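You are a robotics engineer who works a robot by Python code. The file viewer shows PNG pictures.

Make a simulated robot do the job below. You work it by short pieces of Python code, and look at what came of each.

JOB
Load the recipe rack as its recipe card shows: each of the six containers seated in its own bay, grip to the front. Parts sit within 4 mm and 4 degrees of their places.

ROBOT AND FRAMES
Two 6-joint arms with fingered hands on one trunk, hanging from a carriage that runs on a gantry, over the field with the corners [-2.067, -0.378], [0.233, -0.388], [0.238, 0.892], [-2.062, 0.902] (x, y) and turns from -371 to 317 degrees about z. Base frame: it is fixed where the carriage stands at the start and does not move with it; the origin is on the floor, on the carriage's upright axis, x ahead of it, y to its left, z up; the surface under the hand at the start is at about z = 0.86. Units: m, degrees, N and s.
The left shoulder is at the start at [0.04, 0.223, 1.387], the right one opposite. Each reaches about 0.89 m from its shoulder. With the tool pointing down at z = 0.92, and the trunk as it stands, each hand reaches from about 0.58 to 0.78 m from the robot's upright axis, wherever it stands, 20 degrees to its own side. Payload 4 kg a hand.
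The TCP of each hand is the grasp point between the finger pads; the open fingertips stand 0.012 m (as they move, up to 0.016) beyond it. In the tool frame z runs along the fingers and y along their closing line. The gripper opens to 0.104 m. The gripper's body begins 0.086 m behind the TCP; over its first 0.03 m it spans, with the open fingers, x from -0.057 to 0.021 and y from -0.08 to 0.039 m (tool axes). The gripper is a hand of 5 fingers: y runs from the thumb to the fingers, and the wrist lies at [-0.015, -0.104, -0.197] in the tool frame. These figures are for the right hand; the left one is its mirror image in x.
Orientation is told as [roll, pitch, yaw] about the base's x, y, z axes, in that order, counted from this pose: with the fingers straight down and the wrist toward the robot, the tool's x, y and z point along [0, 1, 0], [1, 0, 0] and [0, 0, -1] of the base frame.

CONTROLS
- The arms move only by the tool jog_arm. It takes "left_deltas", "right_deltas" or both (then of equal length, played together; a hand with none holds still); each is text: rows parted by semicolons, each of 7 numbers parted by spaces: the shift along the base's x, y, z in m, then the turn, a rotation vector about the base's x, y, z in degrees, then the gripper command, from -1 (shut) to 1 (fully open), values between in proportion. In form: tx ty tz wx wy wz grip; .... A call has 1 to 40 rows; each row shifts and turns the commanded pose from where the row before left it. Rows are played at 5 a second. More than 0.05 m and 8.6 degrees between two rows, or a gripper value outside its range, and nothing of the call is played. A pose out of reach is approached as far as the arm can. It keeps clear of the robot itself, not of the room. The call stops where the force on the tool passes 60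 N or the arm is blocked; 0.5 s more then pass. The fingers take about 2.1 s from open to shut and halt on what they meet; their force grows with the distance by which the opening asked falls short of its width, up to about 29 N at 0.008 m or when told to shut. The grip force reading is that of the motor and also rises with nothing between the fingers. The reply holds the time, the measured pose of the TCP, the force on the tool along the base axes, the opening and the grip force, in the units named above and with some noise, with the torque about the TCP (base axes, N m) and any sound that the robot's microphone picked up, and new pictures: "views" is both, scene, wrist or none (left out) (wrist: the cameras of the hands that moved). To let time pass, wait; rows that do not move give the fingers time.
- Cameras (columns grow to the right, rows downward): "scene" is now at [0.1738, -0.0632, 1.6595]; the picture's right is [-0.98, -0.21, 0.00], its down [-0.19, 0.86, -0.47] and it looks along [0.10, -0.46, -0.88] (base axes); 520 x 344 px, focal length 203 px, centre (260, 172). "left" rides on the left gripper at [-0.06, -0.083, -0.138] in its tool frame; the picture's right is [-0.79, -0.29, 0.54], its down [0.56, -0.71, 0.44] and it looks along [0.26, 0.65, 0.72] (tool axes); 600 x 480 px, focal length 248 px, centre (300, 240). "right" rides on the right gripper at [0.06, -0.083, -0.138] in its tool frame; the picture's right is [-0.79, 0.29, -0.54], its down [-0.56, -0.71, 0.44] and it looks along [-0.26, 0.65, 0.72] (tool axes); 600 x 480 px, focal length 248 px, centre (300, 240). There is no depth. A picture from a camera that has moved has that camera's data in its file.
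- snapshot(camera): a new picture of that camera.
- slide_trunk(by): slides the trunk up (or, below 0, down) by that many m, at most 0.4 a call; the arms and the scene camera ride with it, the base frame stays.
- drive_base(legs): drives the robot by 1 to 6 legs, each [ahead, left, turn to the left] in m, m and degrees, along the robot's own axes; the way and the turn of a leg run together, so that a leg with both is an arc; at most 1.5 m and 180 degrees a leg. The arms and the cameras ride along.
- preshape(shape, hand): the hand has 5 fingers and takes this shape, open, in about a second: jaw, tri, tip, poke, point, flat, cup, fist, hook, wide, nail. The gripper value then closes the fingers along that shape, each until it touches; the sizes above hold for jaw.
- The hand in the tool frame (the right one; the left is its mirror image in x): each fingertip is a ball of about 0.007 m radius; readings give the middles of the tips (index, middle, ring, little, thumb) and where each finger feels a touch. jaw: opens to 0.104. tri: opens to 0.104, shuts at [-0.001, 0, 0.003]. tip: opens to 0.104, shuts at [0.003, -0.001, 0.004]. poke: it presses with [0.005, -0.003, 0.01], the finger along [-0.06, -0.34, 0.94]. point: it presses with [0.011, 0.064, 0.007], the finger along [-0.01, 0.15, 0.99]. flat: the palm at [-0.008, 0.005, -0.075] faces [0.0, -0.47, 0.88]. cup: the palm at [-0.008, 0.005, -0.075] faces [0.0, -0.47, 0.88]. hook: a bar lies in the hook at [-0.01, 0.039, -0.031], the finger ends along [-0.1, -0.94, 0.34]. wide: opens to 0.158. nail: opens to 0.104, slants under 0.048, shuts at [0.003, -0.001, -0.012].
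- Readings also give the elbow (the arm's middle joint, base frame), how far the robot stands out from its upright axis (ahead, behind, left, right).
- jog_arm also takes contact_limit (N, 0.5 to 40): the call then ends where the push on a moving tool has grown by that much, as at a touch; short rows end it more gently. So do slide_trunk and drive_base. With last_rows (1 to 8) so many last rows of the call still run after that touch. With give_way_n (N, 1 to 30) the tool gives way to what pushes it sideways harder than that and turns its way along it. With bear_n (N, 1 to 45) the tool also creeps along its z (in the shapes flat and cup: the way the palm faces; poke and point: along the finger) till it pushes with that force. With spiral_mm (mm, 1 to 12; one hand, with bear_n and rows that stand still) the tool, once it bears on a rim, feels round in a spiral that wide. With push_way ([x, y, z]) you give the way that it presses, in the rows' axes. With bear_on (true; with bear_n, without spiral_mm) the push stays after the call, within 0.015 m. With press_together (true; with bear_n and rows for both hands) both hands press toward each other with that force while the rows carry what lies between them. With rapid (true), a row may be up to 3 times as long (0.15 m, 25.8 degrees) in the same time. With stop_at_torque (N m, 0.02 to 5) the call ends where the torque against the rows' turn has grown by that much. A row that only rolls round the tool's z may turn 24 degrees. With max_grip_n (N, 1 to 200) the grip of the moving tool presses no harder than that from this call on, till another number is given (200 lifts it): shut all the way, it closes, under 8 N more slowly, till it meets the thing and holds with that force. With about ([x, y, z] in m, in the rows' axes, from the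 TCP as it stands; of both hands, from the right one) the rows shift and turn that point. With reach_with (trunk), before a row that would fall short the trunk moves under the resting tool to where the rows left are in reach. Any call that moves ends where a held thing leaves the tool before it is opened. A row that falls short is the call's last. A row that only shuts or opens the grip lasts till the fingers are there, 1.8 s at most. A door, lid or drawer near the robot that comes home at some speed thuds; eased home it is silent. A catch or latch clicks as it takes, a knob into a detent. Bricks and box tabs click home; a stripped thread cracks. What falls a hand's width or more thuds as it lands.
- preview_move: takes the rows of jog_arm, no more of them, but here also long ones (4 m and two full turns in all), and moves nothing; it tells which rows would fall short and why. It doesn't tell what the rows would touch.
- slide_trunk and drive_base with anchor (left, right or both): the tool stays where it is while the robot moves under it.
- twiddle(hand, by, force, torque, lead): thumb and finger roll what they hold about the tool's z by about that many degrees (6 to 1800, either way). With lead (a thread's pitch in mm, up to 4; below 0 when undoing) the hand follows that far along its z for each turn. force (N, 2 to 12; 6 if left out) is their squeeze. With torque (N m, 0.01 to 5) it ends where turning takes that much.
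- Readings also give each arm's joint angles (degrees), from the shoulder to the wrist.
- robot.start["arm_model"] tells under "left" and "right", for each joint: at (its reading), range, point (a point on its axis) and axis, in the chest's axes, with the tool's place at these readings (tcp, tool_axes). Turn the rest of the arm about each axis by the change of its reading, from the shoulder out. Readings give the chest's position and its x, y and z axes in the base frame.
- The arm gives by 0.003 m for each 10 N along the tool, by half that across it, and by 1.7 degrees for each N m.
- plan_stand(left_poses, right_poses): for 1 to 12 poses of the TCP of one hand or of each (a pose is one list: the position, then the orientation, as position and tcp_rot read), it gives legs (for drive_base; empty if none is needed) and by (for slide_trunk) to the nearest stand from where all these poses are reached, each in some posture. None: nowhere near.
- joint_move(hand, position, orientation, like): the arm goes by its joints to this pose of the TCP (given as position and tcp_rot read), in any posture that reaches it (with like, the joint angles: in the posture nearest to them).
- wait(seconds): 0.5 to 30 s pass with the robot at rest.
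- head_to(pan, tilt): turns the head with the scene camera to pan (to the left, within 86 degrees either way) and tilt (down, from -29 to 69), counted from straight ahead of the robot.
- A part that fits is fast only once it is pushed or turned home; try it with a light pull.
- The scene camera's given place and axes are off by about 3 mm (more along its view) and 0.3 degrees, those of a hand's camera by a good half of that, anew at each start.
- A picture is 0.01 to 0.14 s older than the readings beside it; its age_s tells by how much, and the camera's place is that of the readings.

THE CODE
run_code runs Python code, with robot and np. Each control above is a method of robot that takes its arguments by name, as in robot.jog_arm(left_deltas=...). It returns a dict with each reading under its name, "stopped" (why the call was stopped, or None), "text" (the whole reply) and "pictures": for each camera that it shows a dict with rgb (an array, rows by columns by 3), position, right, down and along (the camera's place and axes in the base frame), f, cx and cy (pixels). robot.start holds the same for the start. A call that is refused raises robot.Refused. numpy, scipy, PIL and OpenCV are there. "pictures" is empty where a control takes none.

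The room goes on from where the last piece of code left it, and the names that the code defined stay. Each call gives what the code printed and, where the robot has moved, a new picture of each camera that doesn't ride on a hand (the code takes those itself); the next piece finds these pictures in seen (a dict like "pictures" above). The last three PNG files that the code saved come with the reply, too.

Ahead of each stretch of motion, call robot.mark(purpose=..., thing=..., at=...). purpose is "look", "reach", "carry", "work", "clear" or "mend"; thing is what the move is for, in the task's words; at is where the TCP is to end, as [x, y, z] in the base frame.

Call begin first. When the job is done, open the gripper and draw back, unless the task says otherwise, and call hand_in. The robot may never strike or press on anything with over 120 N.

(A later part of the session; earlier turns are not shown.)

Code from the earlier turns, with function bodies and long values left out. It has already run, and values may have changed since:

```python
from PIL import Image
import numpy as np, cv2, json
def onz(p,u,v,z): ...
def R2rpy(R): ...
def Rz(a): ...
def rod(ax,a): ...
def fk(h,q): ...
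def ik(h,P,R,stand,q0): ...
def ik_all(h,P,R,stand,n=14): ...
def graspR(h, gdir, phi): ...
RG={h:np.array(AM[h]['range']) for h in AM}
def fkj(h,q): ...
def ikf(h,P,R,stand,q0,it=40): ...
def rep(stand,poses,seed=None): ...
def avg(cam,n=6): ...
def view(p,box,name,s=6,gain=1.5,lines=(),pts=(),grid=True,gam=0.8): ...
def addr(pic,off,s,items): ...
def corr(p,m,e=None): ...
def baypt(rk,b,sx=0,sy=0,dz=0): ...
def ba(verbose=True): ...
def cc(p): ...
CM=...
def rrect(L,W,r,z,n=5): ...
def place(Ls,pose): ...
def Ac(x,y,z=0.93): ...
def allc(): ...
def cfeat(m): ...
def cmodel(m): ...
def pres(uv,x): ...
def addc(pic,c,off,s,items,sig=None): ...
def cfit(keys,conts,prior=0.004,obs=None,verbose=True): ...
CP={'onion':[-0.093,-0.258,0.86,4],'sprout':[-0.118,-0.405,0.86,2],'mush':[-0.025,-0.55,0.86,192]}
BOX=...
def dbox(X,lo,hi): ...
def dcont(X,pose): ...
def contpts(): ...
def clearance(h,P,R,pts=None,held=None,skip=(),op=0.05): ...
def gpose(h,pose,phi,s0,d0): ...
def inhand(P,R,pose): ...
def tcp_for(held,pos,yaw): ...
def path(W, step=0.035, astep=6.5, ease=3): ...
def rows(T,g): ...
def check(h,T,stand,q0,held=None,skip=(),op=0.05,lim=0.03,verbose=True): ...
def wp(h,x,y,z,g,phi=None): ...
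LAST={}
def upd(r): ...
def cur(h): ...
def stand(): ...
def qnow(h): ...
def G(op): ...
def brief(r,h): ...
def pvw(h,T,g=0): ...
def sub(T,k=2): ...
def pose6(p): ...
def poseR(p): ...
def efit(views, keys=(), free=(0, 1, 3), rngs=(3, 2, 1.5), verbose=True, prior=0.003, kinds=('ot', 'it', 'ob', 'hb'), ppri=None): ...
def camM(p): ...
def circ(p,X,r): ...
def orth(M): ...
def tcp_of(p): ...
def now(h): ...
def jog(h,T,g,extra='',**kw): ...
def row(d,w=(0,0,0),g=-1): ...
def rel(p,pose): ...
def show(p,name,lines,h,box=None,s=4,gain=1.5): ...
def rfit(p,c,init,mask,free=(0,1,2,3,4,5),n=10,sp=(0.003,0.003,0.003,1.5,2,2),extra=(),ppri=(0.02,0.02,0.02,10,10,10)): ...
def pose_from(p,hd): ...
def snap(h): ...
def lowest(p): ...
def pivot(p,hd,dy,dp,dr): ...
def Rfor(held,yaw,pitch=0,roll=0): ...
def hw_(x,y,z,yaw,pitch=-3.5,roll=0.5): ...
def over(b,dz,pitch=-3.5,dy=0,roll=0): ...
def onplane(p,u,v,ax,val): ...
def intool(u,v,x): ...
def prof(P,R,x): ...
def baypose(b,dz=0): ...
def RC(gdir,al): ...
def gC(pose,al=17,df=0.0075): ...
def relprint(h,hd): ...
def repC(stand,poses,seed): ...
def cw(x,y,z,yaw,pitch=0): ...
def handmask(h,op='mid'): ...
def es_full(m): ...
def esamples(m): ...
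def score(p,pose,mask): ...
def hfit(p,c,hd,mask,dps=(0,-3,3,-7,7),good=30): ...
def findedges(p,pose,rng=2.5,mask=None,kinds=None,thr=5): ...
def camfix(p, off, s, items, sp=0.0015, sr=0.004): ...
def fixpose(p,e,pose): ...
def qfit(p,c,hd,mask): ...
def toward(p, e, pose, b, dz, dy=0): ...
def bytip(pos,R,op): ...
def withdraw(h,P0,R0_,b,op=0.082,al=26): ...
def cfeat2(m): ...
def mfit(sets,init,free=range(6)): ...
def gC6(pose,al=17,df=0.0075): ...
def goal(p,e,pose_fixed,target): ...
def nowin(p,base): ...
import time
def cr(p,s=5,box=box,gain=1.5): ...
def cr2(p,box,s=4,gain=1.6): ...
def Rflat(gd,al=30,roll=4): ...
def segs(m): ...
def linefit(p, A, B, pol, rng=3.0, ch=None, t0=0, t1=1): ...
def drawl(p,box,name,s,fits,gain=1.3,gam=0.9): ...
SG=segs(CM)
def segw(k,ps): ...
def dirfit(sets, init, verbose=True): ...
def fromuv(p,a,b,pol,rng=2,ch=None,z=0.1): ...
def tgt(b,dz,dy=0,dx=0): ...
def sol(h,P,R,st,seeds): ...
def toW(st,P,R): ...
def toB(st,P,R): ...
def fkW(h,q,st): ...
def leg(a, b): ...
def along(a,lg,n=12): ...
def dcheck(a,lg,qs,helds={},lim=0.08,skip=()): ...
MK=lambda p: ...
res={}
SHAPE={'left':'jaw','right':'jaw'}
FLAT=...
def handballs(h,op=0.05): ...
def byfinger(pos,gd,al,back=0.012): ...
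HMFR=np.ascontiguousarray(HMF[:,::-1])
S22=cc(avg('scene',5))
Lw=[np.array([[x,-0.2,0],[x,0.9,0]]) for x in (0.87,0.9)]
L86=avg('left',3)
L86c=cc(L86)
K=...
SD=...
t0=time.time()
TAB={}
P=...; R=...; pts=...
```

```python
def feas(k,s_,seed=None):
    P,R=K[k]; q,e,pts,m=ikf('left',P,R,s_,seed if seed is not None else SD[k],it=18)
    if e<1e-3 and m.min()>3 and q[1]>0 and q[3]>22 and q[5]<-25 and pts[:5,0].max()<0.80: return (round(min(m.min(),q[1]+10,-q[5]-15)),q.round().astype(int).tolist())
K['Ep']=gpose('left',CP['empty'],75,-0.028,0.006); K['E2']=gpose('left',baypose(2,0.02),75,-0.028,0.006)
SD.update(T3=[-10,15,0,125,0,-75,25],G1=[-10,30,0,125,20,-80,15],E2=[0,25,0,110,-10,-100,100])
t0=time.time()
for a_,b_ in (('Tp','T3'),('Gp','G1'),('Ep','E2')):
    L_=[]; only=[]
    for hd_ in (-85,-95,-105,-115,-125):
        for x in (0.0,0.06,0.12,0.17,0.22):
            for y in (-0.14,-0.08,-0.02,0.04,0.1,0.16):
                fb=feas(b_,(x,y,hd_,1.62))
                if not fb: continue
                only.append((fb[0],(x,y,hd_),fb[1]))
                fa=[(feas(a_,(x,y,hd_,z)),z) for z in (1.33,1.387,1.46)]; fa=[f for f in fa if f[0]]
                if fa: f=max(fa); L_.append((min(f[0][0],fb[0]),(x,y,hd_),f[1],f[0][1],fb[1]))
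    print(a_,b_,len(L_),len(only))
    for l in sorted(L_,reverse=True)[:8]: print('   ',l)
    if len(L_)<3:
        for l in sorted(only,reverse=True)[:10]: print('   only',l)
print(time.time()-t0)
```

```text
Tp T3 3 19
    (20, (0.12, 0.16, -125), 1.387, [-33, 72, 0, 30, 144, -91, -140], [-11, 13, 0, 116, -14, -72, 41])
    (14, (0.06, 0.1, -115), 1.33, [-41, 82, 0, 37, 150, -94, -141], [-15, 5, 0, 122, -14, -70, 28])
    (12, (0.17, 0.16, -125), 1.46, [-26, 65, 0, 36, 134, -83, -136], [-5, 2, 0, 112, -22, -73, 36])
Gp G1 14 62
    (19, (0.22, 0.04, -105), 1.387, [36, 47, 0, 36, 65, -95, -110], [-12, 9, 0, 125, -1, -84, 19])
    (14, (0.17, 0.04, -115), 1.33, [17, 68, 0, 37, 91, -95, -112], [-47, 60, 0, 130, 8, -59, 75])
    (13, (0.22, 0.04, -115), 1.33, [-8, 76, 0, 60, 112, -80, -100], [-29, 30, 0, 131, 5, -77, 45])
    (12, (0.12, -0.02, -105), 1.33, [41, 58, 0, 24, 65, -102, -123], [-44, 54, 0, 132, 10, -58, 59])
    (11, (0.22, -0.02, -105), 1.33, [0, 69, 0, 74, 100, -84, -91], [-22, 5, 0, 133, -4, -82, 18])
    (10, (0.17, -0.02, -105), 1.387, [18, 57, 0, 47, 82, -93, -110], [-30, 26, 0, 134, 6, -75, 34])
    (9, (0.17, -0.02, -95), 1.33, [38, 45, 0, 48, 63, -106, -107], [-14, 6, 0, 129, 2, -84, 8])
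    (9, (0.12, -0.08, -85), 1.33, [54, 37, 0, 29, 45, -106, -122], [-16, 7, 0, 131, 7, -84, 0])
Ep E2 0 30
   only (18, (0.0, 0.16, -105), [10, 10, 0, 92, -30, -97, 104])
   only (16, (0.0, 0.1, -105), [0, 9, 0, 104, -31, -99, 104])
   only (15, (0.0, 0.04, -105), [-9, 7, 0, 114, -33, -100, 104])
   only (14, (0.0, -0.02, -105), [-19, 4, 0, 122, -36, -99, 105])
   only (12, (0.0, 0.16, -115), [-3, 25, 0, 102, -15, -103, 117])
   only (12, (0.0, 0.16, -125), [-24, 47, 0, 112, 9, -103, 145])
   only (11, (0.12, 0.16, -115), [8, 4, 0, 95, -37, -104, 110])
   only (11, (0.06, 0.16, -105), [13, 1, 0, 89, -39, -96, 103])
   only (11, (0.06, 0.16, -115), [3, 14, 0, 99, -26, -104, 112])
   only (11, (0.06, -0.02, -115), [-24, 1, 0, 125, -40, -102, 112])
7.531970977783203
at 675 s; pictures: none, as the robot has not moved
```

```python
SHAPE['right']='flat'
Pt,Rt=K['Tp']; heldT=inhand(Pt,Rt,CP['tomato']); held=heldT
def tcarry(s_,z0,dz=0.232,verbose=False):
    s0=list(s_)+[z0]; s1=list(s_)+[z0+dz]
    q,e,pts,m=ikf('left',Pt,Rt,s0,[-25,65,0,45,130,-85,-130]); qp=q.copy()
    if e>1e-3: return None
    Pl=Pt+[0,0,0.035]; q,e,pts,m=ikf('left',Pl,Rt,s0,q); Pu=Pl+[0,0,dz]
    W=[(Pu,Rt),cw(0.47,-0.27,Pu[2],25),cw(0.27,-0.30,Pu[2],72),over(3,0.032,0,0.06),over(3,0.014,0,0)]
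    T=path(W,step=0.03,astep=5); Q=[]; er=0
    for P,R in T: q,e,pts,m=ikf('left',P,R,s1,q,it=15); Q.append(q); er=max(er,e)
    Q=np.array(Q); return qp.round().astype(int).tolist(),Q.min(0).round().astype(int).tolist(),Q.max(0).round().astype(int).tolist(),round(er,4),int(np.abs(np.diff(Q,axis=0)).max())
for s_ in [(0.13,0.16,-124),(0.15,0.16,-124),(0.17,0.18,-126),(0.15,0.2,-122),(0.19,0.2,-130),(0.12,0.14,-118),(0.21,0.22,-130),(0.1,0.17,-115)]:
    print(s_,tcarry(s_,1.387))
```

```text
(0.13, 0.16, -124) ([-41, 75, 0, 37, 150, -86, -139], [-101, 62, 0, 42, 174, -84, -269], [-62, 141, 0, 133, 363, -27, -145], np.float64(0.1345), 58)
(0.15, 0.16, -124) ([-52, 80, 0, 46, 162, -79, -140], [-104, 65, 0, 43, 197, -84, -262], [-63, 146, 0, 133, 366, -23, -152], np.float64(0.142), 28)
(0.17, 0.18, -126) ([-55, 81, 0, 47, 166, -78, -140], [-100, 65, 0, 43, 199, -84, -270], [-60, 147, 0, 131, 369, -12, -148], np.float64(0.151), 57)
(0.15, 0.2, -122) ([-21, 72, 0, 37, 132, -89, -130], [-87, 68, 0, 44, 153, -84, -289], [-40, 149, 0, 127, 368, -12, -132], np.float64(0.1213), 95)
(0.19, 0.2, -130) ([-60, 80, 0, 45, 172, -77, -142], [-103, 60, 0, 43, 201, -85, -280], [-59, 143, 0, 130, 370, -15, -147], np.float64(0.1566), 78)
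(0.12, 0.14, -118) ([-34, 76, 0, 44, 143, -85, -134], [-93, 63, 0, 47, 166, -82, -283], [-54, 150, 0, 133, 364, -1, -141], np.float64(0.1429), 44)
(0.21, 0.22, -130) ([-57, 82, 0, 48, 171, -75, -139], [-99, 1, 0, 43, 192, -83, -325], [2, 107, 0, 131, 360, -18, -142], np.float64(0.1338), 67)
(0.1, 0.17, -115) None
at 675 s; pictures: none, as the robot has not moved
```

```python
print(FLAT)
print({k:v for k,v in LAST.items()})
P,R=now('right'); print(P,R2rpy(R))
W=[(P,R),(P+[0,0,0.008],R),byfinger([0.33,-0.43,1.014],115,27,0.018),(np.array([0.24,-0.29,0.985]),RC(112,27))]
for w in W: print(w[0], FLAT@w[1].T+w[0])
T=path(W,step=0.024,astep=4.5,ease=3)
Q=check('right',T,stand(),qnow('right'),lim=0.03)
p=avg('right',3); Image.fromarray(cr2(p,(0,0,600,480),2,1.3)).save('a.png')
ps=snap('scene'); Image.fromarray(cr2(ps,(0,0,520,344),3,1.2)).save('b.png')
```

```text
[[ 0.015   0.0965 -0.0254]
 [-0.01    0.1056 -0.0187]
 [-0.0352  0.0973 -0.0239]
 [-0.0587  0.0759 -0.0363]
 [ 0.0405  0.0562 -0.0469]]
{'stopped': None, 't': 662.9, 'left_position': [0.638, 0.2068, 1.0069], 'left_tcp_rot': [-0.1, -9.0, -101.1], 'left_contact_force': [-0.1, -1.1, -0.3], 'left_wrist_torque': [-0.01, 0.03, 0.01], 'left_opening': 0.0807, 'left_grip_force': 0.1, 'left_shape': 'jaw', 'left_fingertips': [[-0.0097, 0.0461, 0.0043], [0.0096, 0.047, 0.0035], [0.0301, 0.0473, 0.0005], [0.052, 0.0461, -0.0139], [0.0003, -0.0479, 0.0033]], 'left_joint angles': [-17.1, 36.4, 0.0, 136.7, 54.2, -67.9, -21.8], 'left_elbow': [0.5473, 0.6197, 1.1117], 'right_position': [0.3643, -0.4645, 0.9283], 'right_tcp_rot': [-0.4, -22.0, -64.7], 'right_contact_force': [1.6, -0.5, -0.3], 'right_wrist_torque': [0.0, 0.08, 0.17], 'right_opening': 0.096, 'right_grip_force': 0.1, 'right_shape': 'flat', 'right_fingertips': [[0.0149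, 0.0962, -0.0236], [-0.0098, 0.1065, -0.0186], [-0.0346, 0.0926, -0.0191], [-0.0606, 0.0755, -0.0374], [0.0407, 0.0572, -0.0463]], 'right_joint angles': [35.3, 7.9, 0.0, 46.6, -9.9, -24.4, 18.5], 'right_elbow': [0.167, -0.0256, 1.1262], 'trunk travel left (down, up)': [-0.56, 0.24], 'robot x, y, heading': [0.2185, 0.3453, -51.8], 'stands out': [0.826, 0.094, 0.504, 0.466], 'chest position': [0.2187, 0.3463, 1.3859], 'chest axes': [[0.6166, -0.7872, 0.0004], [0.7872, 0.6166, 0.0002], [-0.0004, 0.0002, 1.0]], 'head pan, tilt': [0.0, 52.0], "left joints allow a turn about the tool's z of": [60.0, -60.0], 'left_mean force': [-0.05, 0.01, 0.07], 'left_touch': [[-0.0101, 0.0313, 0.0037], [0.0095, 0.032, 0.0026], [0.0288, 0.033, -0.0011], None, [-0.0002, -0.0288, 0.0053]], 'right_mean force': [-0.45, -0.02, 25.9], 'stopped in row 29 (left hand)': 'the held thing left the tool; the commanded pose is now the measured one', "right joints allow a turn about the tool's z of": [0.0, 0.0], 'right_touch': [None, None, [-0.0395, 0.0897, -0.0187], None, None], 'stopped in row 4 (right hand)': "the force on the tool changed by as much as was asked; the commanded pose now lies on the row's line, as far along as the tool got"}
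[ 0.3624 -0.4652  0.9287] [ -0.3179 -22.0742 -65.1501]
[ 0.3624 -0.4652  0.9287] [[ 0.4097 -0.5313  0.9884]
 [ 0.3915 -0.5517  0.9858]
 [ 0.3646 -0.5535  0.9876]
 [ 0.3331 -0.5411  0.9912]
 [ 0.4139 -0.4794  0.9931]]
[ 0.3624 -0.4652  0.9367] [[ 0.4097 -0.5313  0.9964]
 [ 0.3915 -0.5517  0.9938]
 [ 0.3646 -0.5535  0.9956]
 [ 0.3331 -0.5411  0.9992]
 [ 0.4139 -0.4794  1.0011]]
[ 0.3104 -0.3643  0.947 ] [[ 0.3555 -0.4255  1.0134]
 [ 0.3375 -0.4461  1.0116]
 [ 0.3106 -0.4479  1.0124]
 [ 0.2788 -0.4355  1.0138]
 [ 0.3593 -0.3733  1.0143]]
[ 0.24  -0.29   0.985] [[ 0.2818 -0.3534  1.0514]
 [ 0.2628 -0.3731  1.0496]
 [ 0.2358 -0.3735  1.0505]
 [ 0.2047 -0.3594  1.0518]
 [ 0.2883 -0.3015  1.0523]]
n 13 margin 31 err 0.0001 qmin [ -7.   8.   0.  47. -14. -43.  18.] qmax [ 35.  13.   0. 110.  -9. -25.  30.] maxstep 8.0 
    {('hand', 'upboard'): (0.024, 1), ('hand', 'sprout'): (0.002, 0), ('hand', 'onion'): (0.009, 0)}
at 682 s; pictures: a.png, b.png
```

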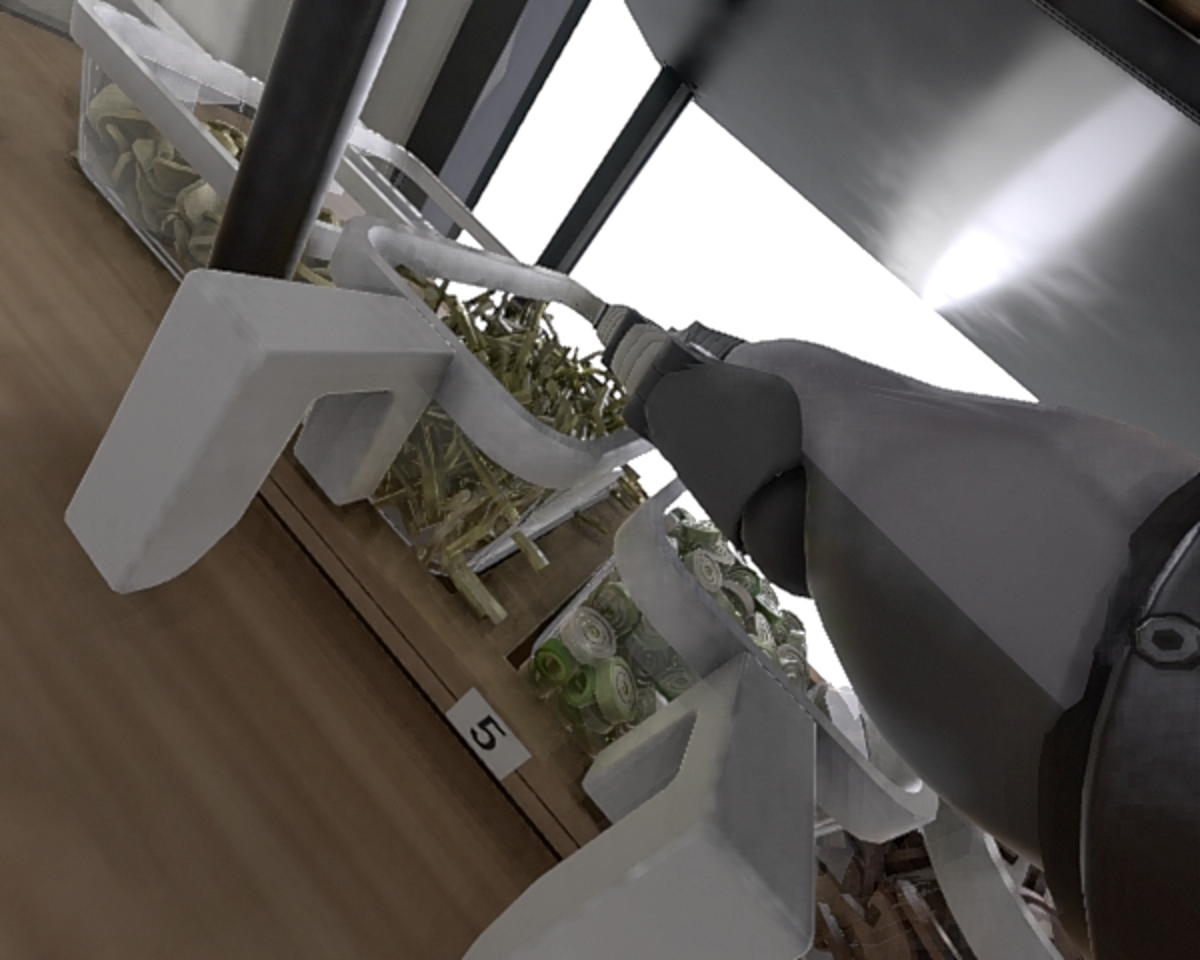

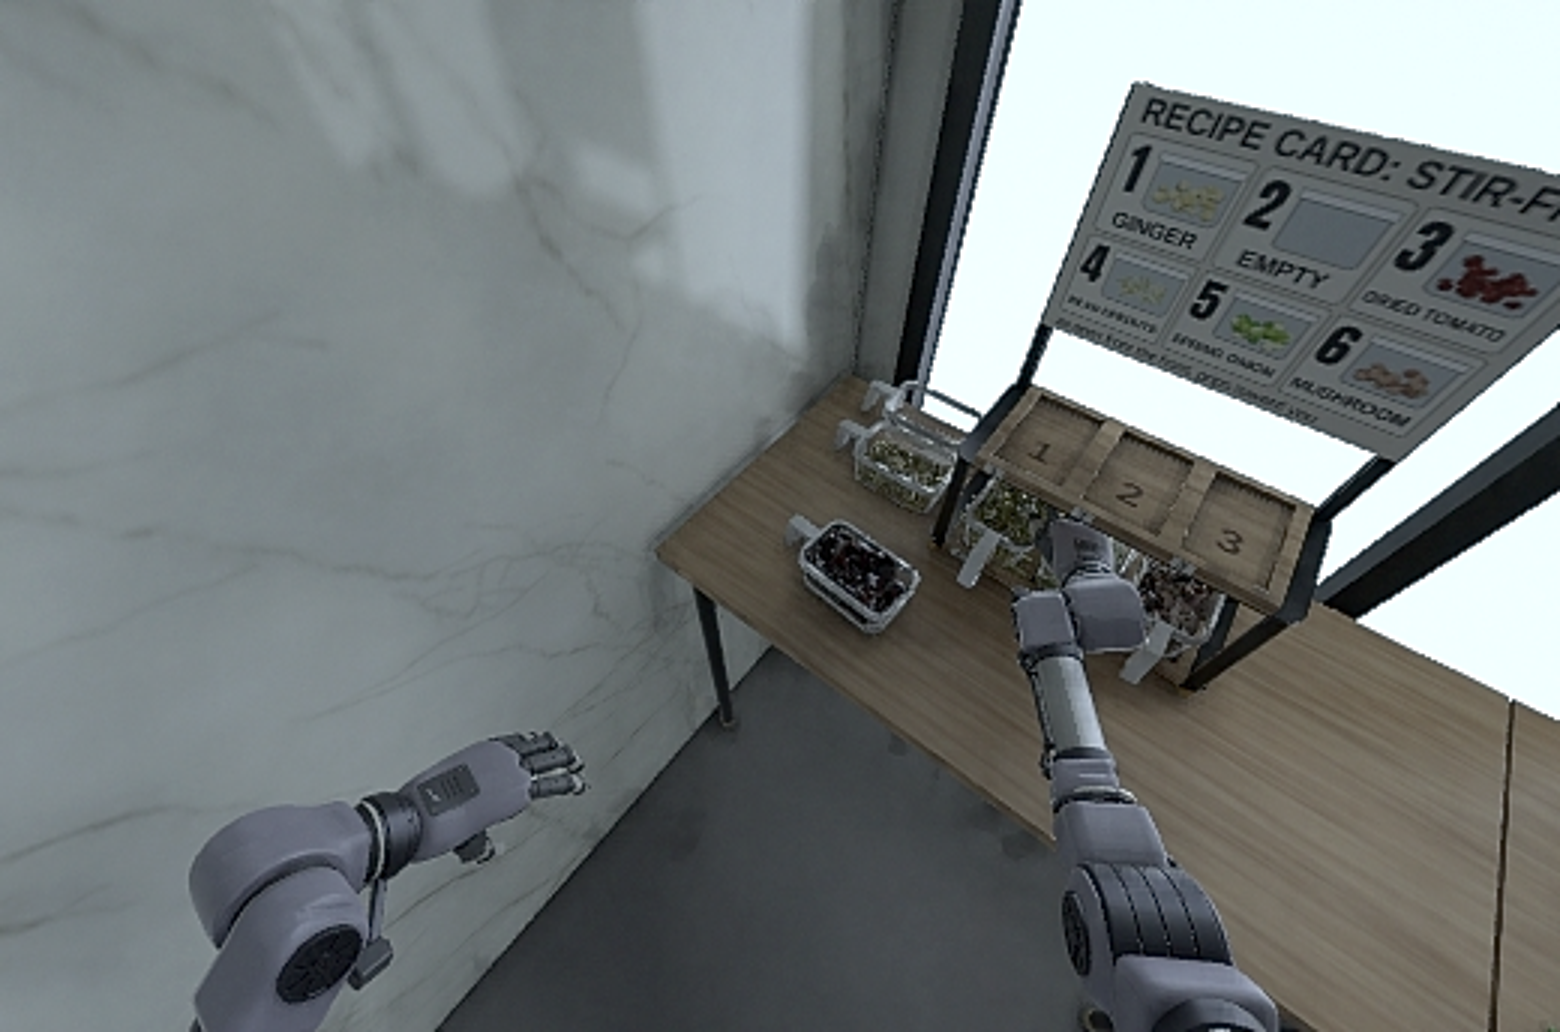

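```python
P,R=now('right')
W=[(P,R),(P+[-0.001,0.002,0.011],R),byfinger([0.33,-0.43,1.018],115,27,0.018),(np.array([0.24,-0.29,0.985]),RC(112,27))]
T=path(W,step=0.024,astep=4.5,ease=3)
Q=check('right',T,stand(),qnow('right'),lim=0.03)
print(np.array([t[0] for t in T]))
robot.mark(purpose='clear',thing='bean sprouts container',at=[0.24,-0.29,0.985])
r=jog('right',T,1.0)
p=avg('right',5); Image.fromarray(cr2(p,(0,0,600,480),2,1.3)).save('a.png')
```

```text
n 13 margin 31 err 0.0001 qmin [ -7.   8.   0.  47. -14. -43.  18.] qmax [ 35.  13.   0. 110.  -9. -25.  30.] maxstep 8.0 
    {('hand', 'upboard'): (0.024, 1), ('hand', 'sprout'): (0.002, 0), ('hand', 'onion'): (0.009, 0)}
[[ 0.3624 -0.4652  0.9287]
 [ 0.362  -0.4645  0.9345]
 [ 0.359  -0.4582  0.9422]
 [ 0.3518 -0.4426  0.945 ]
 [ 0.3419 -0.4216  0.9465]
 [ 0.3316 -0.4009  0.9474]
 [ 0.3205 -0.3805  0.9488]
 [ 0.3081 -0.3611  0.9516]
 [ 0.2943 -0.3431  0.9568]
 [ 0.2797 -0.3265  0.9636]
 [ 0.2643 -0.3111  0.9716]
 [ 0.2523 -0.3002  0.9781]
 [ 0.2441 -0.2934  0.9827]
 [ 0.24   -0.29    0.985 ]]
stopped None | t 690.3 {'position': [0.2407, -0.2889, 0.9849], 'tcp_rot': [0.3, -27.1, -68.1], 'contact_force': [0.2, 0.8, -0.1], 'wrist_torque': [-0.02, -0.01, -0.01], 'opening': 0.096, 'grip_force': 0.1, 'shape': 'flat', 'fingertips': [[0.0149, 0.0962, -0.0236], [-0.0098, 0.1065, -0.0186], [-0.0344, 0.0973, -0.0241], [-0.0606, 0.0755, -0.0374], [0.0407, 0.0572, -0.0463]], 'joint angles': [-7.2, 13.0, 0.0, 109.5, -14.5, -42.6, 30.5], "joints allow a turn about the tool's z of": [130.0, -140.0]}
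["right joints allow a turn about the tool's z of: [130.0, -140.0]"]
  at [ 0.2396 -0.2892  0.9855] [  0.0991 -27.1504 -68.1539] off [-0.0004  0.0008  0.0005] [-0.1066 -0.1381 -0.1088]
at 694 s; pictures: scene, a.png
```

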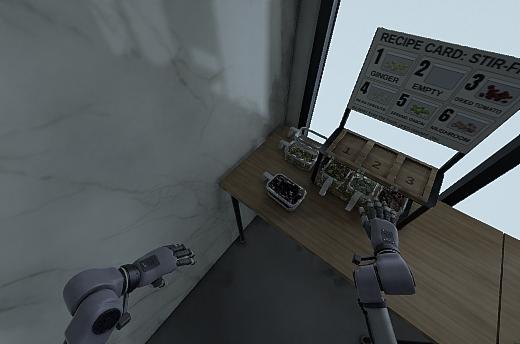

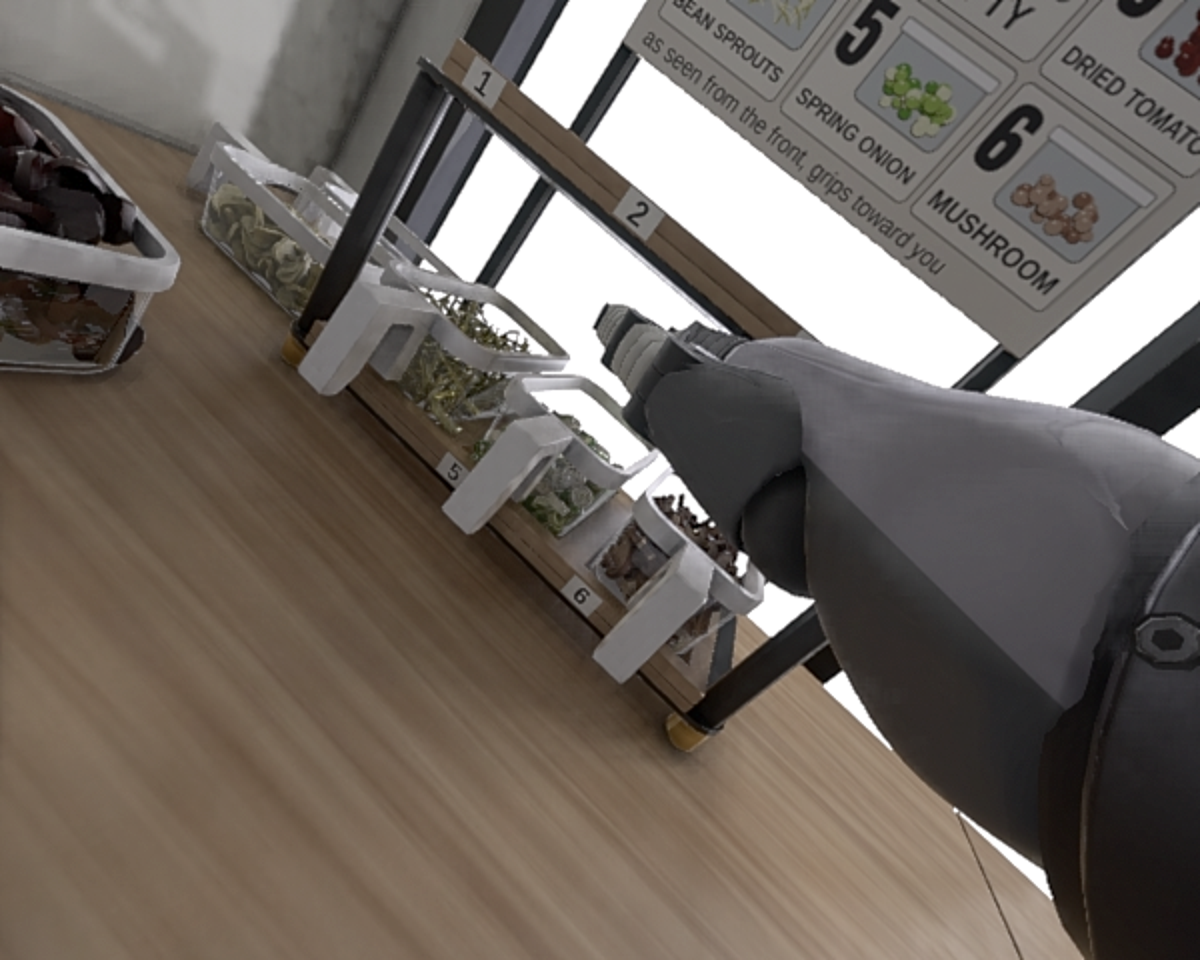

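```python
p=avg('right',10); pR_last=p; pc=cc(p)
print(SG.keys())
Ls=[]
for b in (4,5,6): Ls+=place(cmodel(CM),baypose(b))
view(pc,(140,110,400,350),'a.png',6,1.5,Ls)
view(pc,(140,110,400,350),'b.png',6,1.5,[])
```

```text
dict_keys(['otF', 'otN', 'ot+', 'ot-', 'obF', 'obN', 'ob+', 'ob-', 'itF', 'itN', 'it+', 'it-', 'ibF', 'ibN', 'ib+', 'ib-', 'out+', 'pin+', 'bar+', 'out-', 'pin-', 'bar-', 'bot+'])
at 704 s; pictures: a.png, b.png
```

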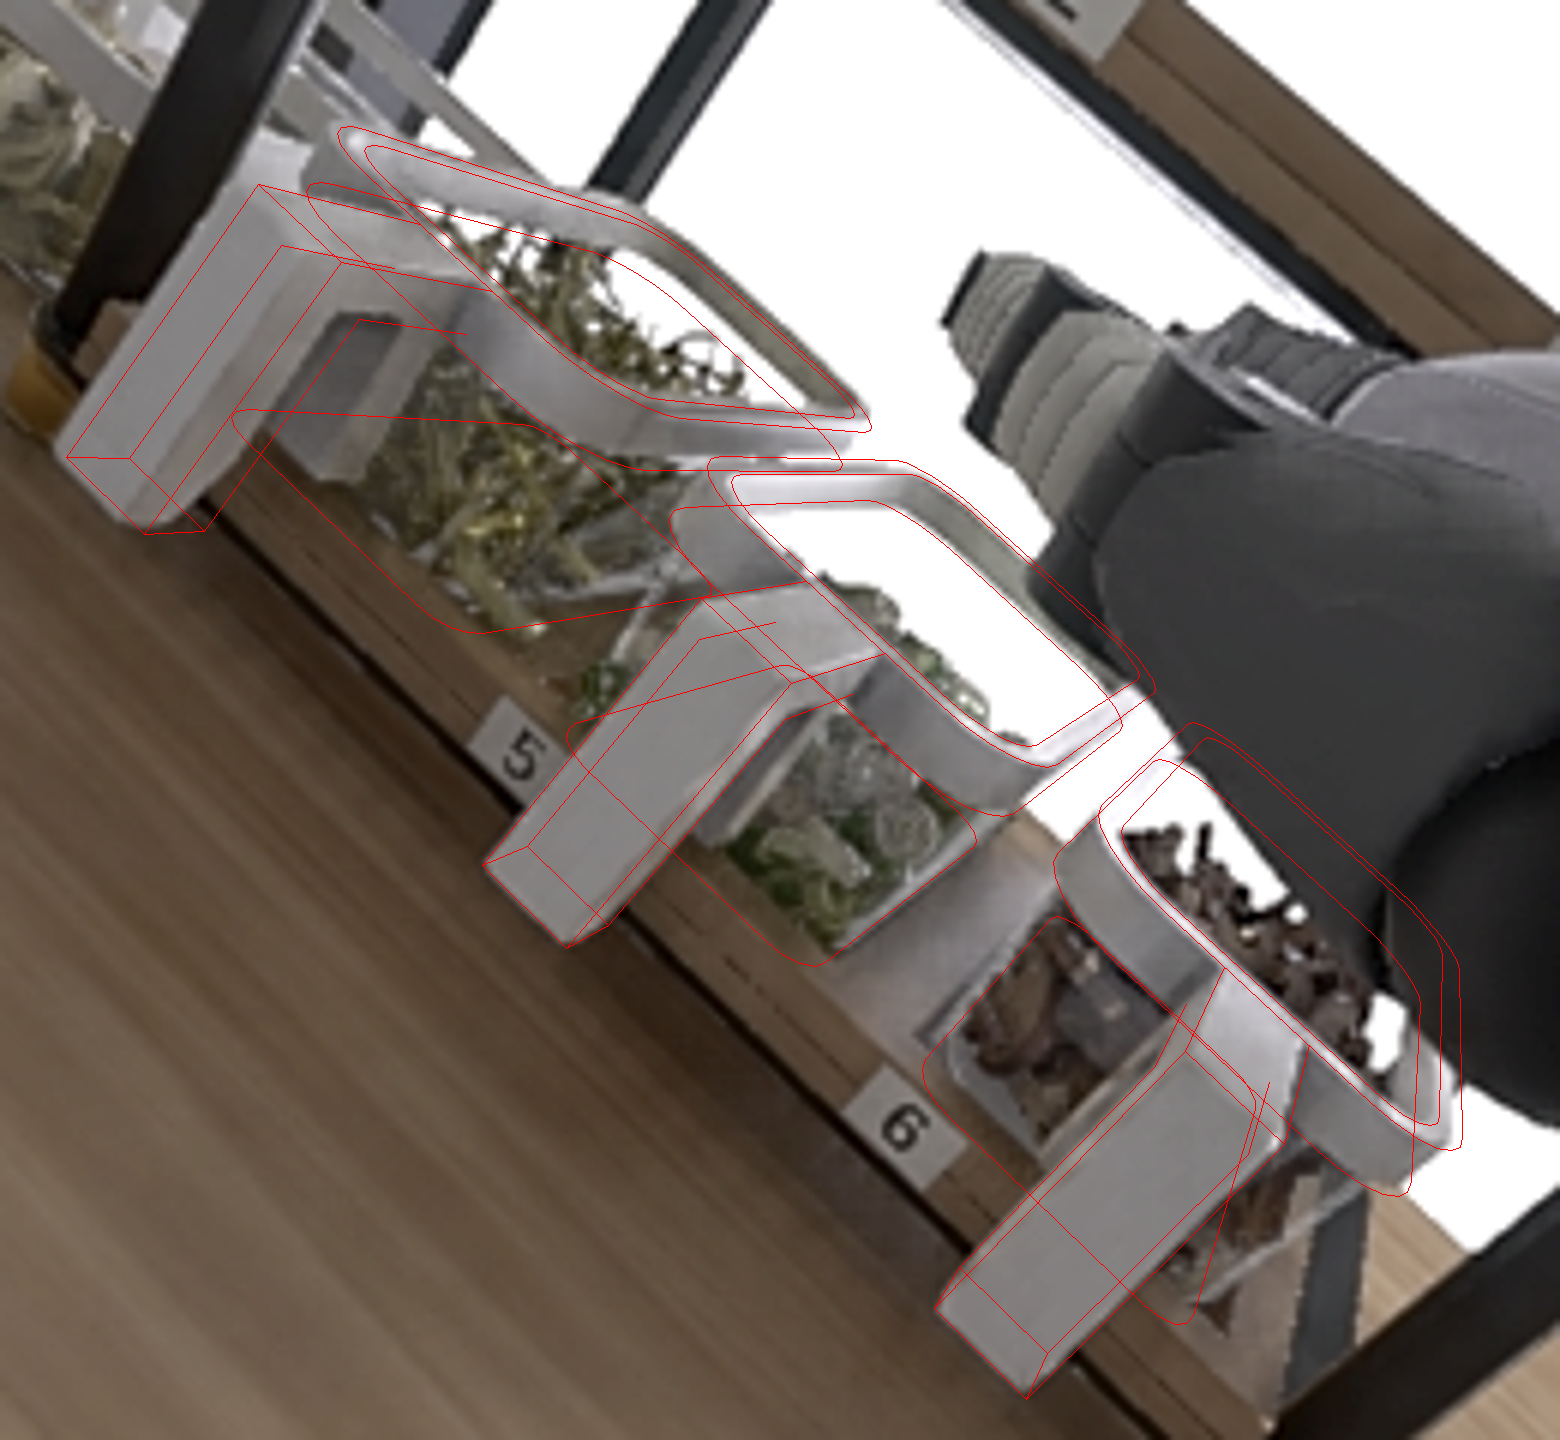

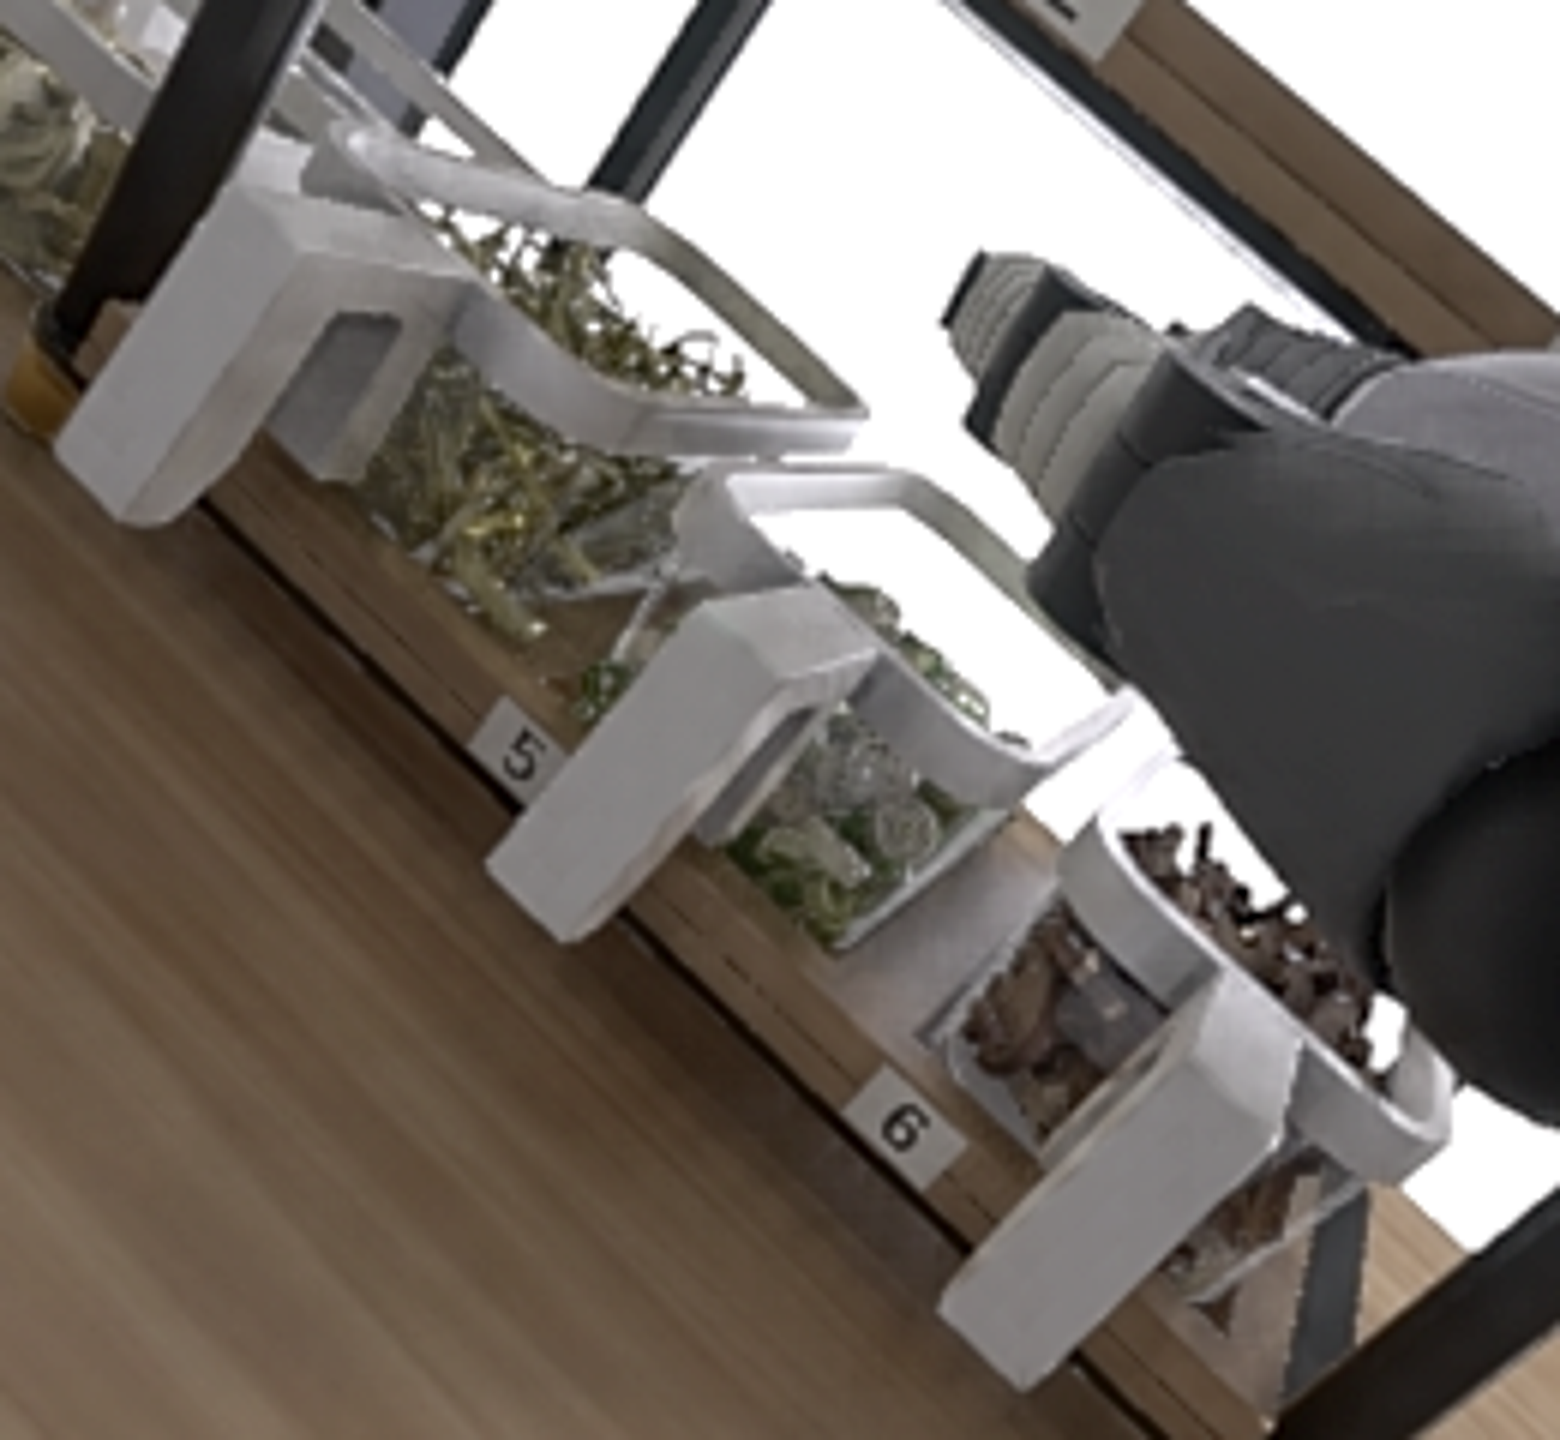

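```python
m=nowin(p,HMFR)
res={}
for c,b in (('sprout',4),('onion',5),('mush',6)):
    res[c]=rfit(pc,c,baypose(b,0.001),HMFR,n=8,sp=(0.002,0.002,0.002,1,1,1))
    print(c,'off mm',((np.array(res[c][:3])-baypose(b)[:3])*1000).round(1),np.round(res[c][3:],1))
Ls=[]
for c in res: Ls+=place(cmodel(CM),res[c])
view(pc,(140,110,340,280),'a.png',8,1.5,Ls)
```

```text
fit sprout [ 0.4338 -0.5073  0.899  88.7824  1.4198  0.107 ] score 57
sprout off mm [ 2.1 -0.4  1.4] [88.8  1.4  0.1]
  fit onion [ 0.3168 -0.507   0.8967 90.3198 -0.272  -0.5522] score 40
onion off mm [ 1.7 -0.4 -0.9] [90.3 -0.3 -0.6]
  fit mush [ 0.1997 -0.5115  0.9006 90.5909  2.5733  0.169 ] score 41
mush off mm [ 1.3 -5.2  3. ] [90.6  2.6  0.2]
at 704 s; pictures: a.png
```

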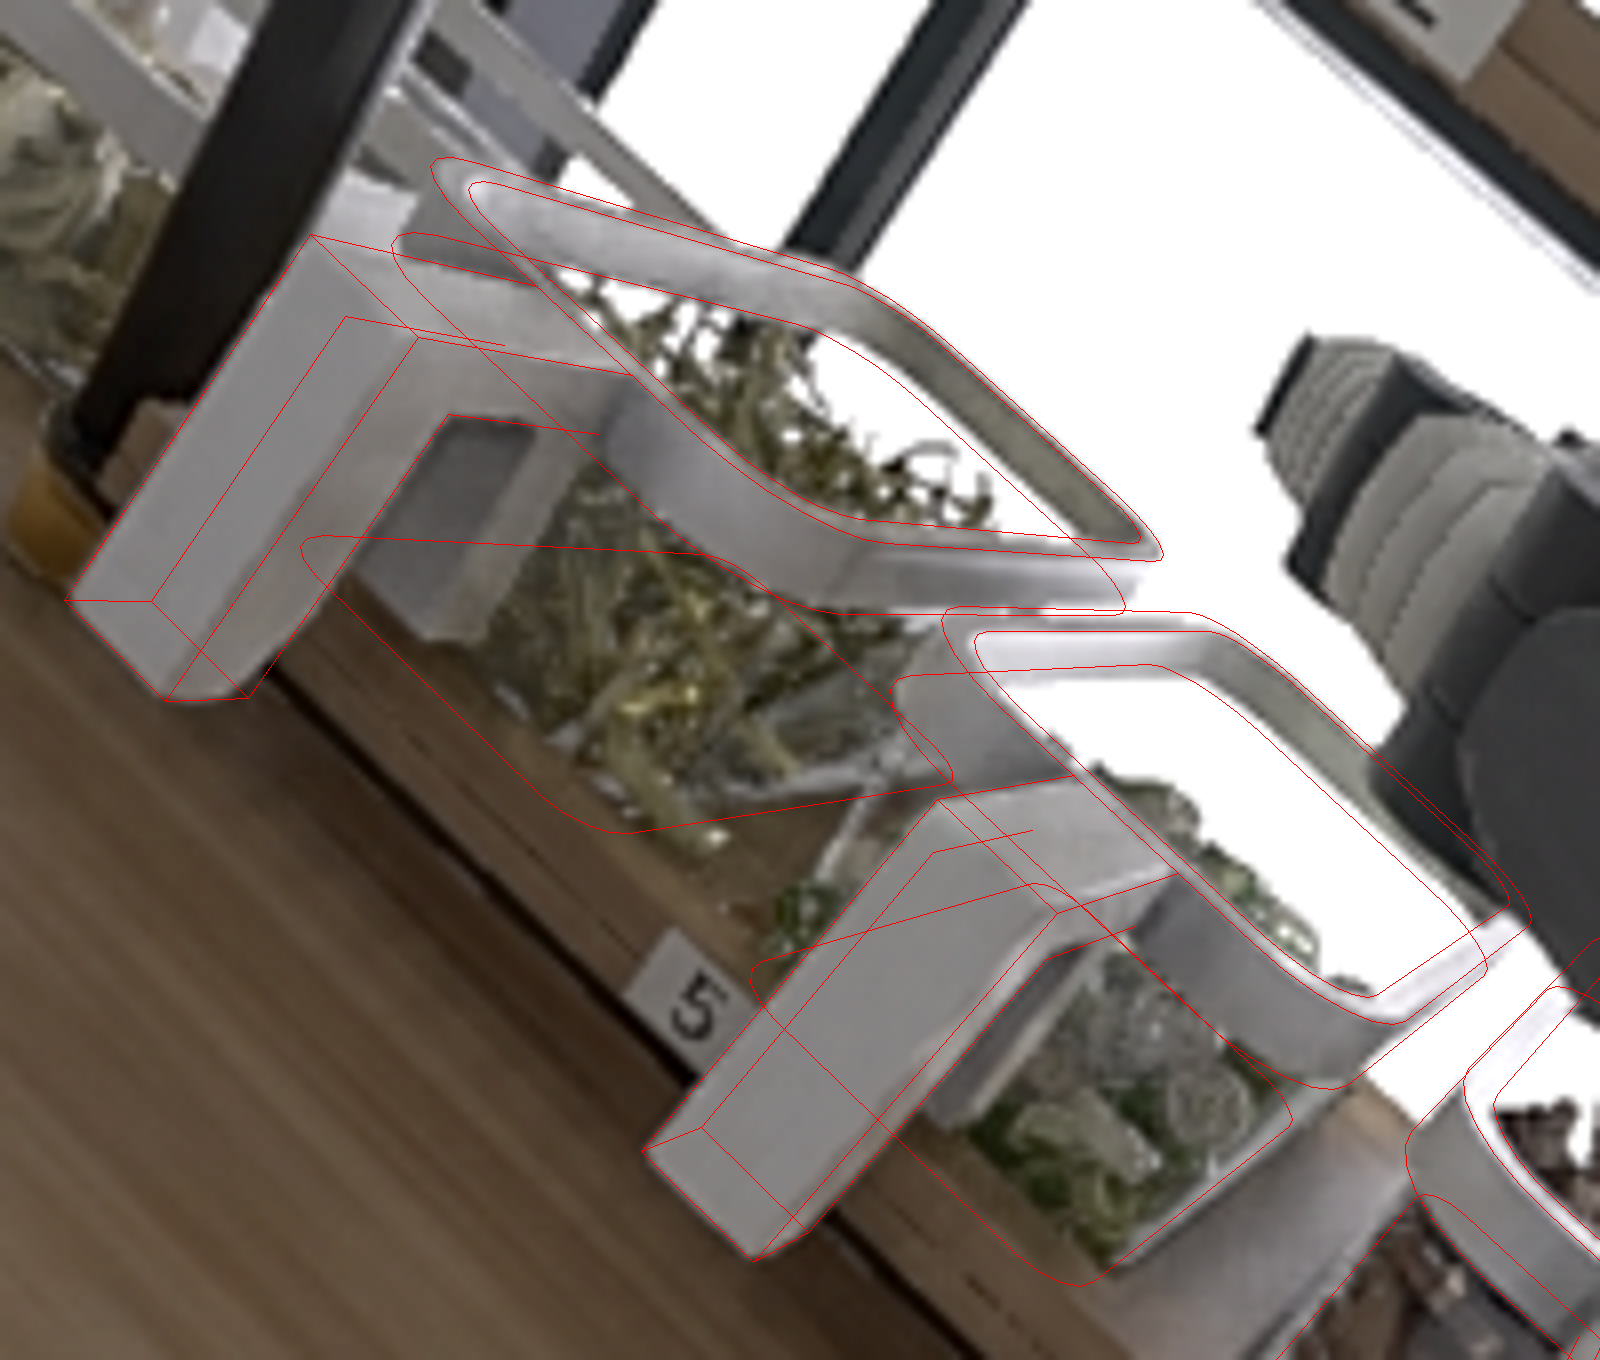

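```python
CP['sprout']=[0.4317,-0.5068,0.9005,88.8]
st0=stand(); qL=np.array(qnow('left')); qR=np.array(qnow('right')); print(st0,qL,qR)
Pg,Rg,wd=gC(CP['tomato'],5); print(Pg,wd)
held=inhand(Pg,Rg,CP['tomato'])
print(RG['left'])
def trace(h,T,st,q0):
    q=np.array(q0,float); Q=[];mg=99;er=0;xm=-9
    for P,R in T:
        q,e,pts,m=ikf(h,P,R,st,q,it=12); Q.append(q.copy()); mg=min(mg,m.min()); er=max(er,e); xm=max(xm,pts[:5,0].max())
        if er>3e-3: break
    Q=np.array(Q); return Q,mg,er,xm
import itertools,time
t0=time.time(); out=[]
for xa,ya,ha,za in itertools.product((0.16,0.22),(0.10,0.16,0.22),(-95,-105,-115,-125),(1.387,1.44)):
    f=feas('Tp',[xa,ya,ha,za])
    if f: out.append((f[0],xa,ya,ha,za,f[1]))
for o in sorted(out,reverse=True)[:25]: print(o)
out=[]
for xa,ya,ha,za in itertools.product((0.0,0.06,0.12,0.18),(0.10,0.16,0.22),(-85,-95,-105,-115,-125),(1.55,1.62)):
    f=feas('T3',[xa,ya,ha,za])
    if f: out.append((f[0],xa,ya,ha,za,f[1]))
print()
for o in sorted(out,reverse=True)[:40]: print(o)
print(time.time()-t0)
```

```text
[0.2184, 0.3465, -51.92451183900335, 1.3859] [-17.1  36.3   0.  136.7  54.2 -67.9 -21.8] [ -7.2  13.    0.  109.5 -14.5 -42.6  30.5]
[ 0.6693 -0.2938  0.9267] 0.05635070975226407
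[[ -66.  170.]
 [ -23.  147.]
 [   0.    0.]
 [   2.  144.]
 [-164.  164.]
 [-115.  115.]
 [-172.  172.]]
(42, 0.22, 0.1, -105, 1.44, [-20, 65, 0, 78, 113, -73, -108])
(37, 0.22, 0.16, -115, 1.44, [-25, 69, 0, 66, 127, -71, -117])
(37, 0.16, 0.1, -105, 1.387, [-25, 76, 0, 71, 127, -76, -116])
(34, 0.22, 0.22, -115, 1.387, [-12, 70, 0, 62, 120, -81, -110])
(32, 0.22, 0.16, -105, 1.387, [-7, 64, 0, 75, 109, -83, -101])
(31, 0.22, 0.22, -125, 1.44, [-24, 68, 0, 47, 133, -78, -125])
(31, 0.22, 0.1, -105, 1.387, [-33, 81, 0, 85, 133, -63, -111])
(31, 0.16, 0.1, -105, 1.44, [-11, 63, 0, 62, 111, -84, -117])
(29, 0.16, 0.16, -115, 1.44, [-11, 64, 0, 45, 116, -86, -125])
(28, 0.22, 0.22, -115, 1.44, [1, 59, 0, 49, 105, -87, -115])
(28, 0.22, 0.16, -105, 1.44, [1, 55, 0, 65, 98, -87, -107])
(26, 0.16, 0.16, -115, 1.387, [-30, 77, 0, 57, 138, -78, -125])
(25, 0.16, 0.16, -125, 1.44, [-31, 68, 0, 38, 139, -83, -137])
(24, 0.22, 0.1, -95, 1.387, [0, 55, 0, 84, 97, -91, -96])
(24, 0.16, 0.22, -125, 1.387, [-17, 71, 0, 31, 130, -91, -131])
(24, 0.16, 0.1, -115, 1.44, [-38, 73, 0, 59, 140, -72, -131])
(22, 0.22, 0.1, -95, 1.44, [4, 47, 0, 74, 88, -93, -103])
(22, 0.16, 0.16, -105, 1.387, [3, 62, 0, 58, 104, -93, -111])
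(19, 0.16, 0.16, -105, 1.44, [15, 53, 0, 42, 89, -96, -121])
(18, 0.22, 0.22, -105, 1.44, [26, 46, 0, 40, 79, -97, -116])
(18, 0.22, 0.22, -105, 1.387, [17, 53, 0, 58, 90, -97, -104])
(18, 0.16, 0.22, -115, 1.387, [9, 64, 0, 36, 103, -97, -122])
(17, 0.16, 0.1, -95, 1.387, [7, 55, 0, 70, 95, -98, -106])
(16, 0.16, 0.1, -95, 1.44, [13, 48, 0, 57, 85, -99, -114])
(15, 0.22, 0.16, -95, 1.44, [22, 39, 0, 56, 75, -100, -109])

(35, 0.0, 0.22, -115, 1.62, [-3, 25, 0, 105, 3, -65, 34])
(34, 0.06, 0.22, -125, 1.62, [-12, 31, 0, 110, 0, -67, 50])
(33, 0.0, 0.22, -125, 1.62, [-24, 48, 0, 111, 6, -57, 65])
(29, 0.0, 0.22, -115, 1.55, [-1, 31, 0, 115, 8, -76, 37])
(29, 0.0, 0.16, -115, 1.62, [-13, 25, 0, 115, 0, -66, 39])
(28, 0.12, 0.22, -125, 1.62, [-3, 18, 0, 107, -9, -71, 42])
(27, 0.12, 0.22, -125, 1.55, [0, 22, 0, 117, -5, -83, 41])
(26, 0.06, 0.22, -115, 1.55, [7, 16, 0, 112, -3, -81, 28])
(25, 0.06, 0.16, -125, 1.62, [-21, 29, 0, 119, -6, -68, 54])
(25, 0.0, 0.16, -125, 1.62, [-36, 50, 0, 119, -2, -58, 75])
(24, 0.06, 0.22, -125, 1.55, [-12, 41, 0, 120, 7, -76, 55])
(23, 0.12, 0.16, -125, 1.62, [-11, 13, 0, 116, -14, -72, 41])
(23, 0.06, 0.22, -115, 1.62, [3, 13, 0, 103, -6, -68, 29])
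(21, 0.06, 0.16, -115, 1.55, [-2, 13, 0, 123, -7, -83, 28])
(20, 0.06, 0.16, -115, 1.62, [-6, 10, 0, 113, -10, -70, 30])
(20, 0.0, 0.22, -105, 1.55, [13, 10, 0, 106, -1, -79, 16])
(20, 0.0, 0.1, -115, 1.62, [-23, 23, 0, 124, -5, -65, 42])
(19, 0.0, 0.22, -105, 1.62, [10, 9, 0, 97, -2, -66, 17])
(19, 0.0, 0.16, -105, 1.55, [4, 9, 0, 118, -2, -82, 17])
(19, 0.0, 0.16, -115, 1.55, [-12, 33, 0, 125, 6, -77, 43])
(18, 0.18, 0.22, -125, 1.55, [8, 8, 0, 111, -16, -84, 33])
(18, 0.12, 0.16, -125, 1.55, [-7, 16, 0, 126, -11, -86, 39])
(18, 0.0, 0.16, -105, 1.62, [0, 8, 0, 109, -4, -68, 18])
(18, 0.0, 0.1, -125, 1.62, [-46, 48, 0, 126, -11, -59, 82])
(17, 0.18, 0.22, -125, 1.62, [4, 7, 0, 102, -18, -72, 37])
(17, 0.06, 0.1, -125, 1.62, [-29, 23, 0, 127, -13, -68, 53])
(16, 0.0, 0.1, -105, 1.62, [-9, 6, 0, 119, -7, -69, 18])
(16, 0.0, 0.1, -105, 1.55, [-5, 7, 0, 128, -5, -83, 17])
(15, 0.12, 0.1, -125, 1.62, [-19, 5, 0, 124, -21, -71, 39])
(15, 0.06, 0.1, -115, 1.62, [-15, 5, 0, 122, -14, -70, 28])
(14, 0.06, 0.16, -125, 1.55, [-22, 40, 0, 130, 1, -79, 60])
(13, 0.12, 0.22, -115, 1.62, [8, 3, 0, 99, -15, -69, 26])
(13, 0.12, 0.22, -115, 1.55, [12, 3, 0, 108, -14, -81, 23])
(12, 0.06, 0.1, -115, 1.55, [-10, 7, 0, 132, -12, -84, 25])
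(10, 0.18, 0.16, -125, 1.62, [-4, 0, 0, 111, -23, -73, 35])
(10, 0.18, 0.16, -125, 1.55, [1, 0, 0, 120, -22, -85, 29])
(10, 0.12, 0.1, -125, 1.55, [-14, 6, 0, 134, -19, -86, 34])
(9, 0.0, 0.1, -115, 1.55, [-22, 33, 0, 135, 1, -77, 47])
(6, 0.06, 0.1, -125, 1.55, [-29, 33, 0, 138, -6, -81, 59])
0.6675336360931396
at 704 s; pictures: none, as the robot has not moved
```

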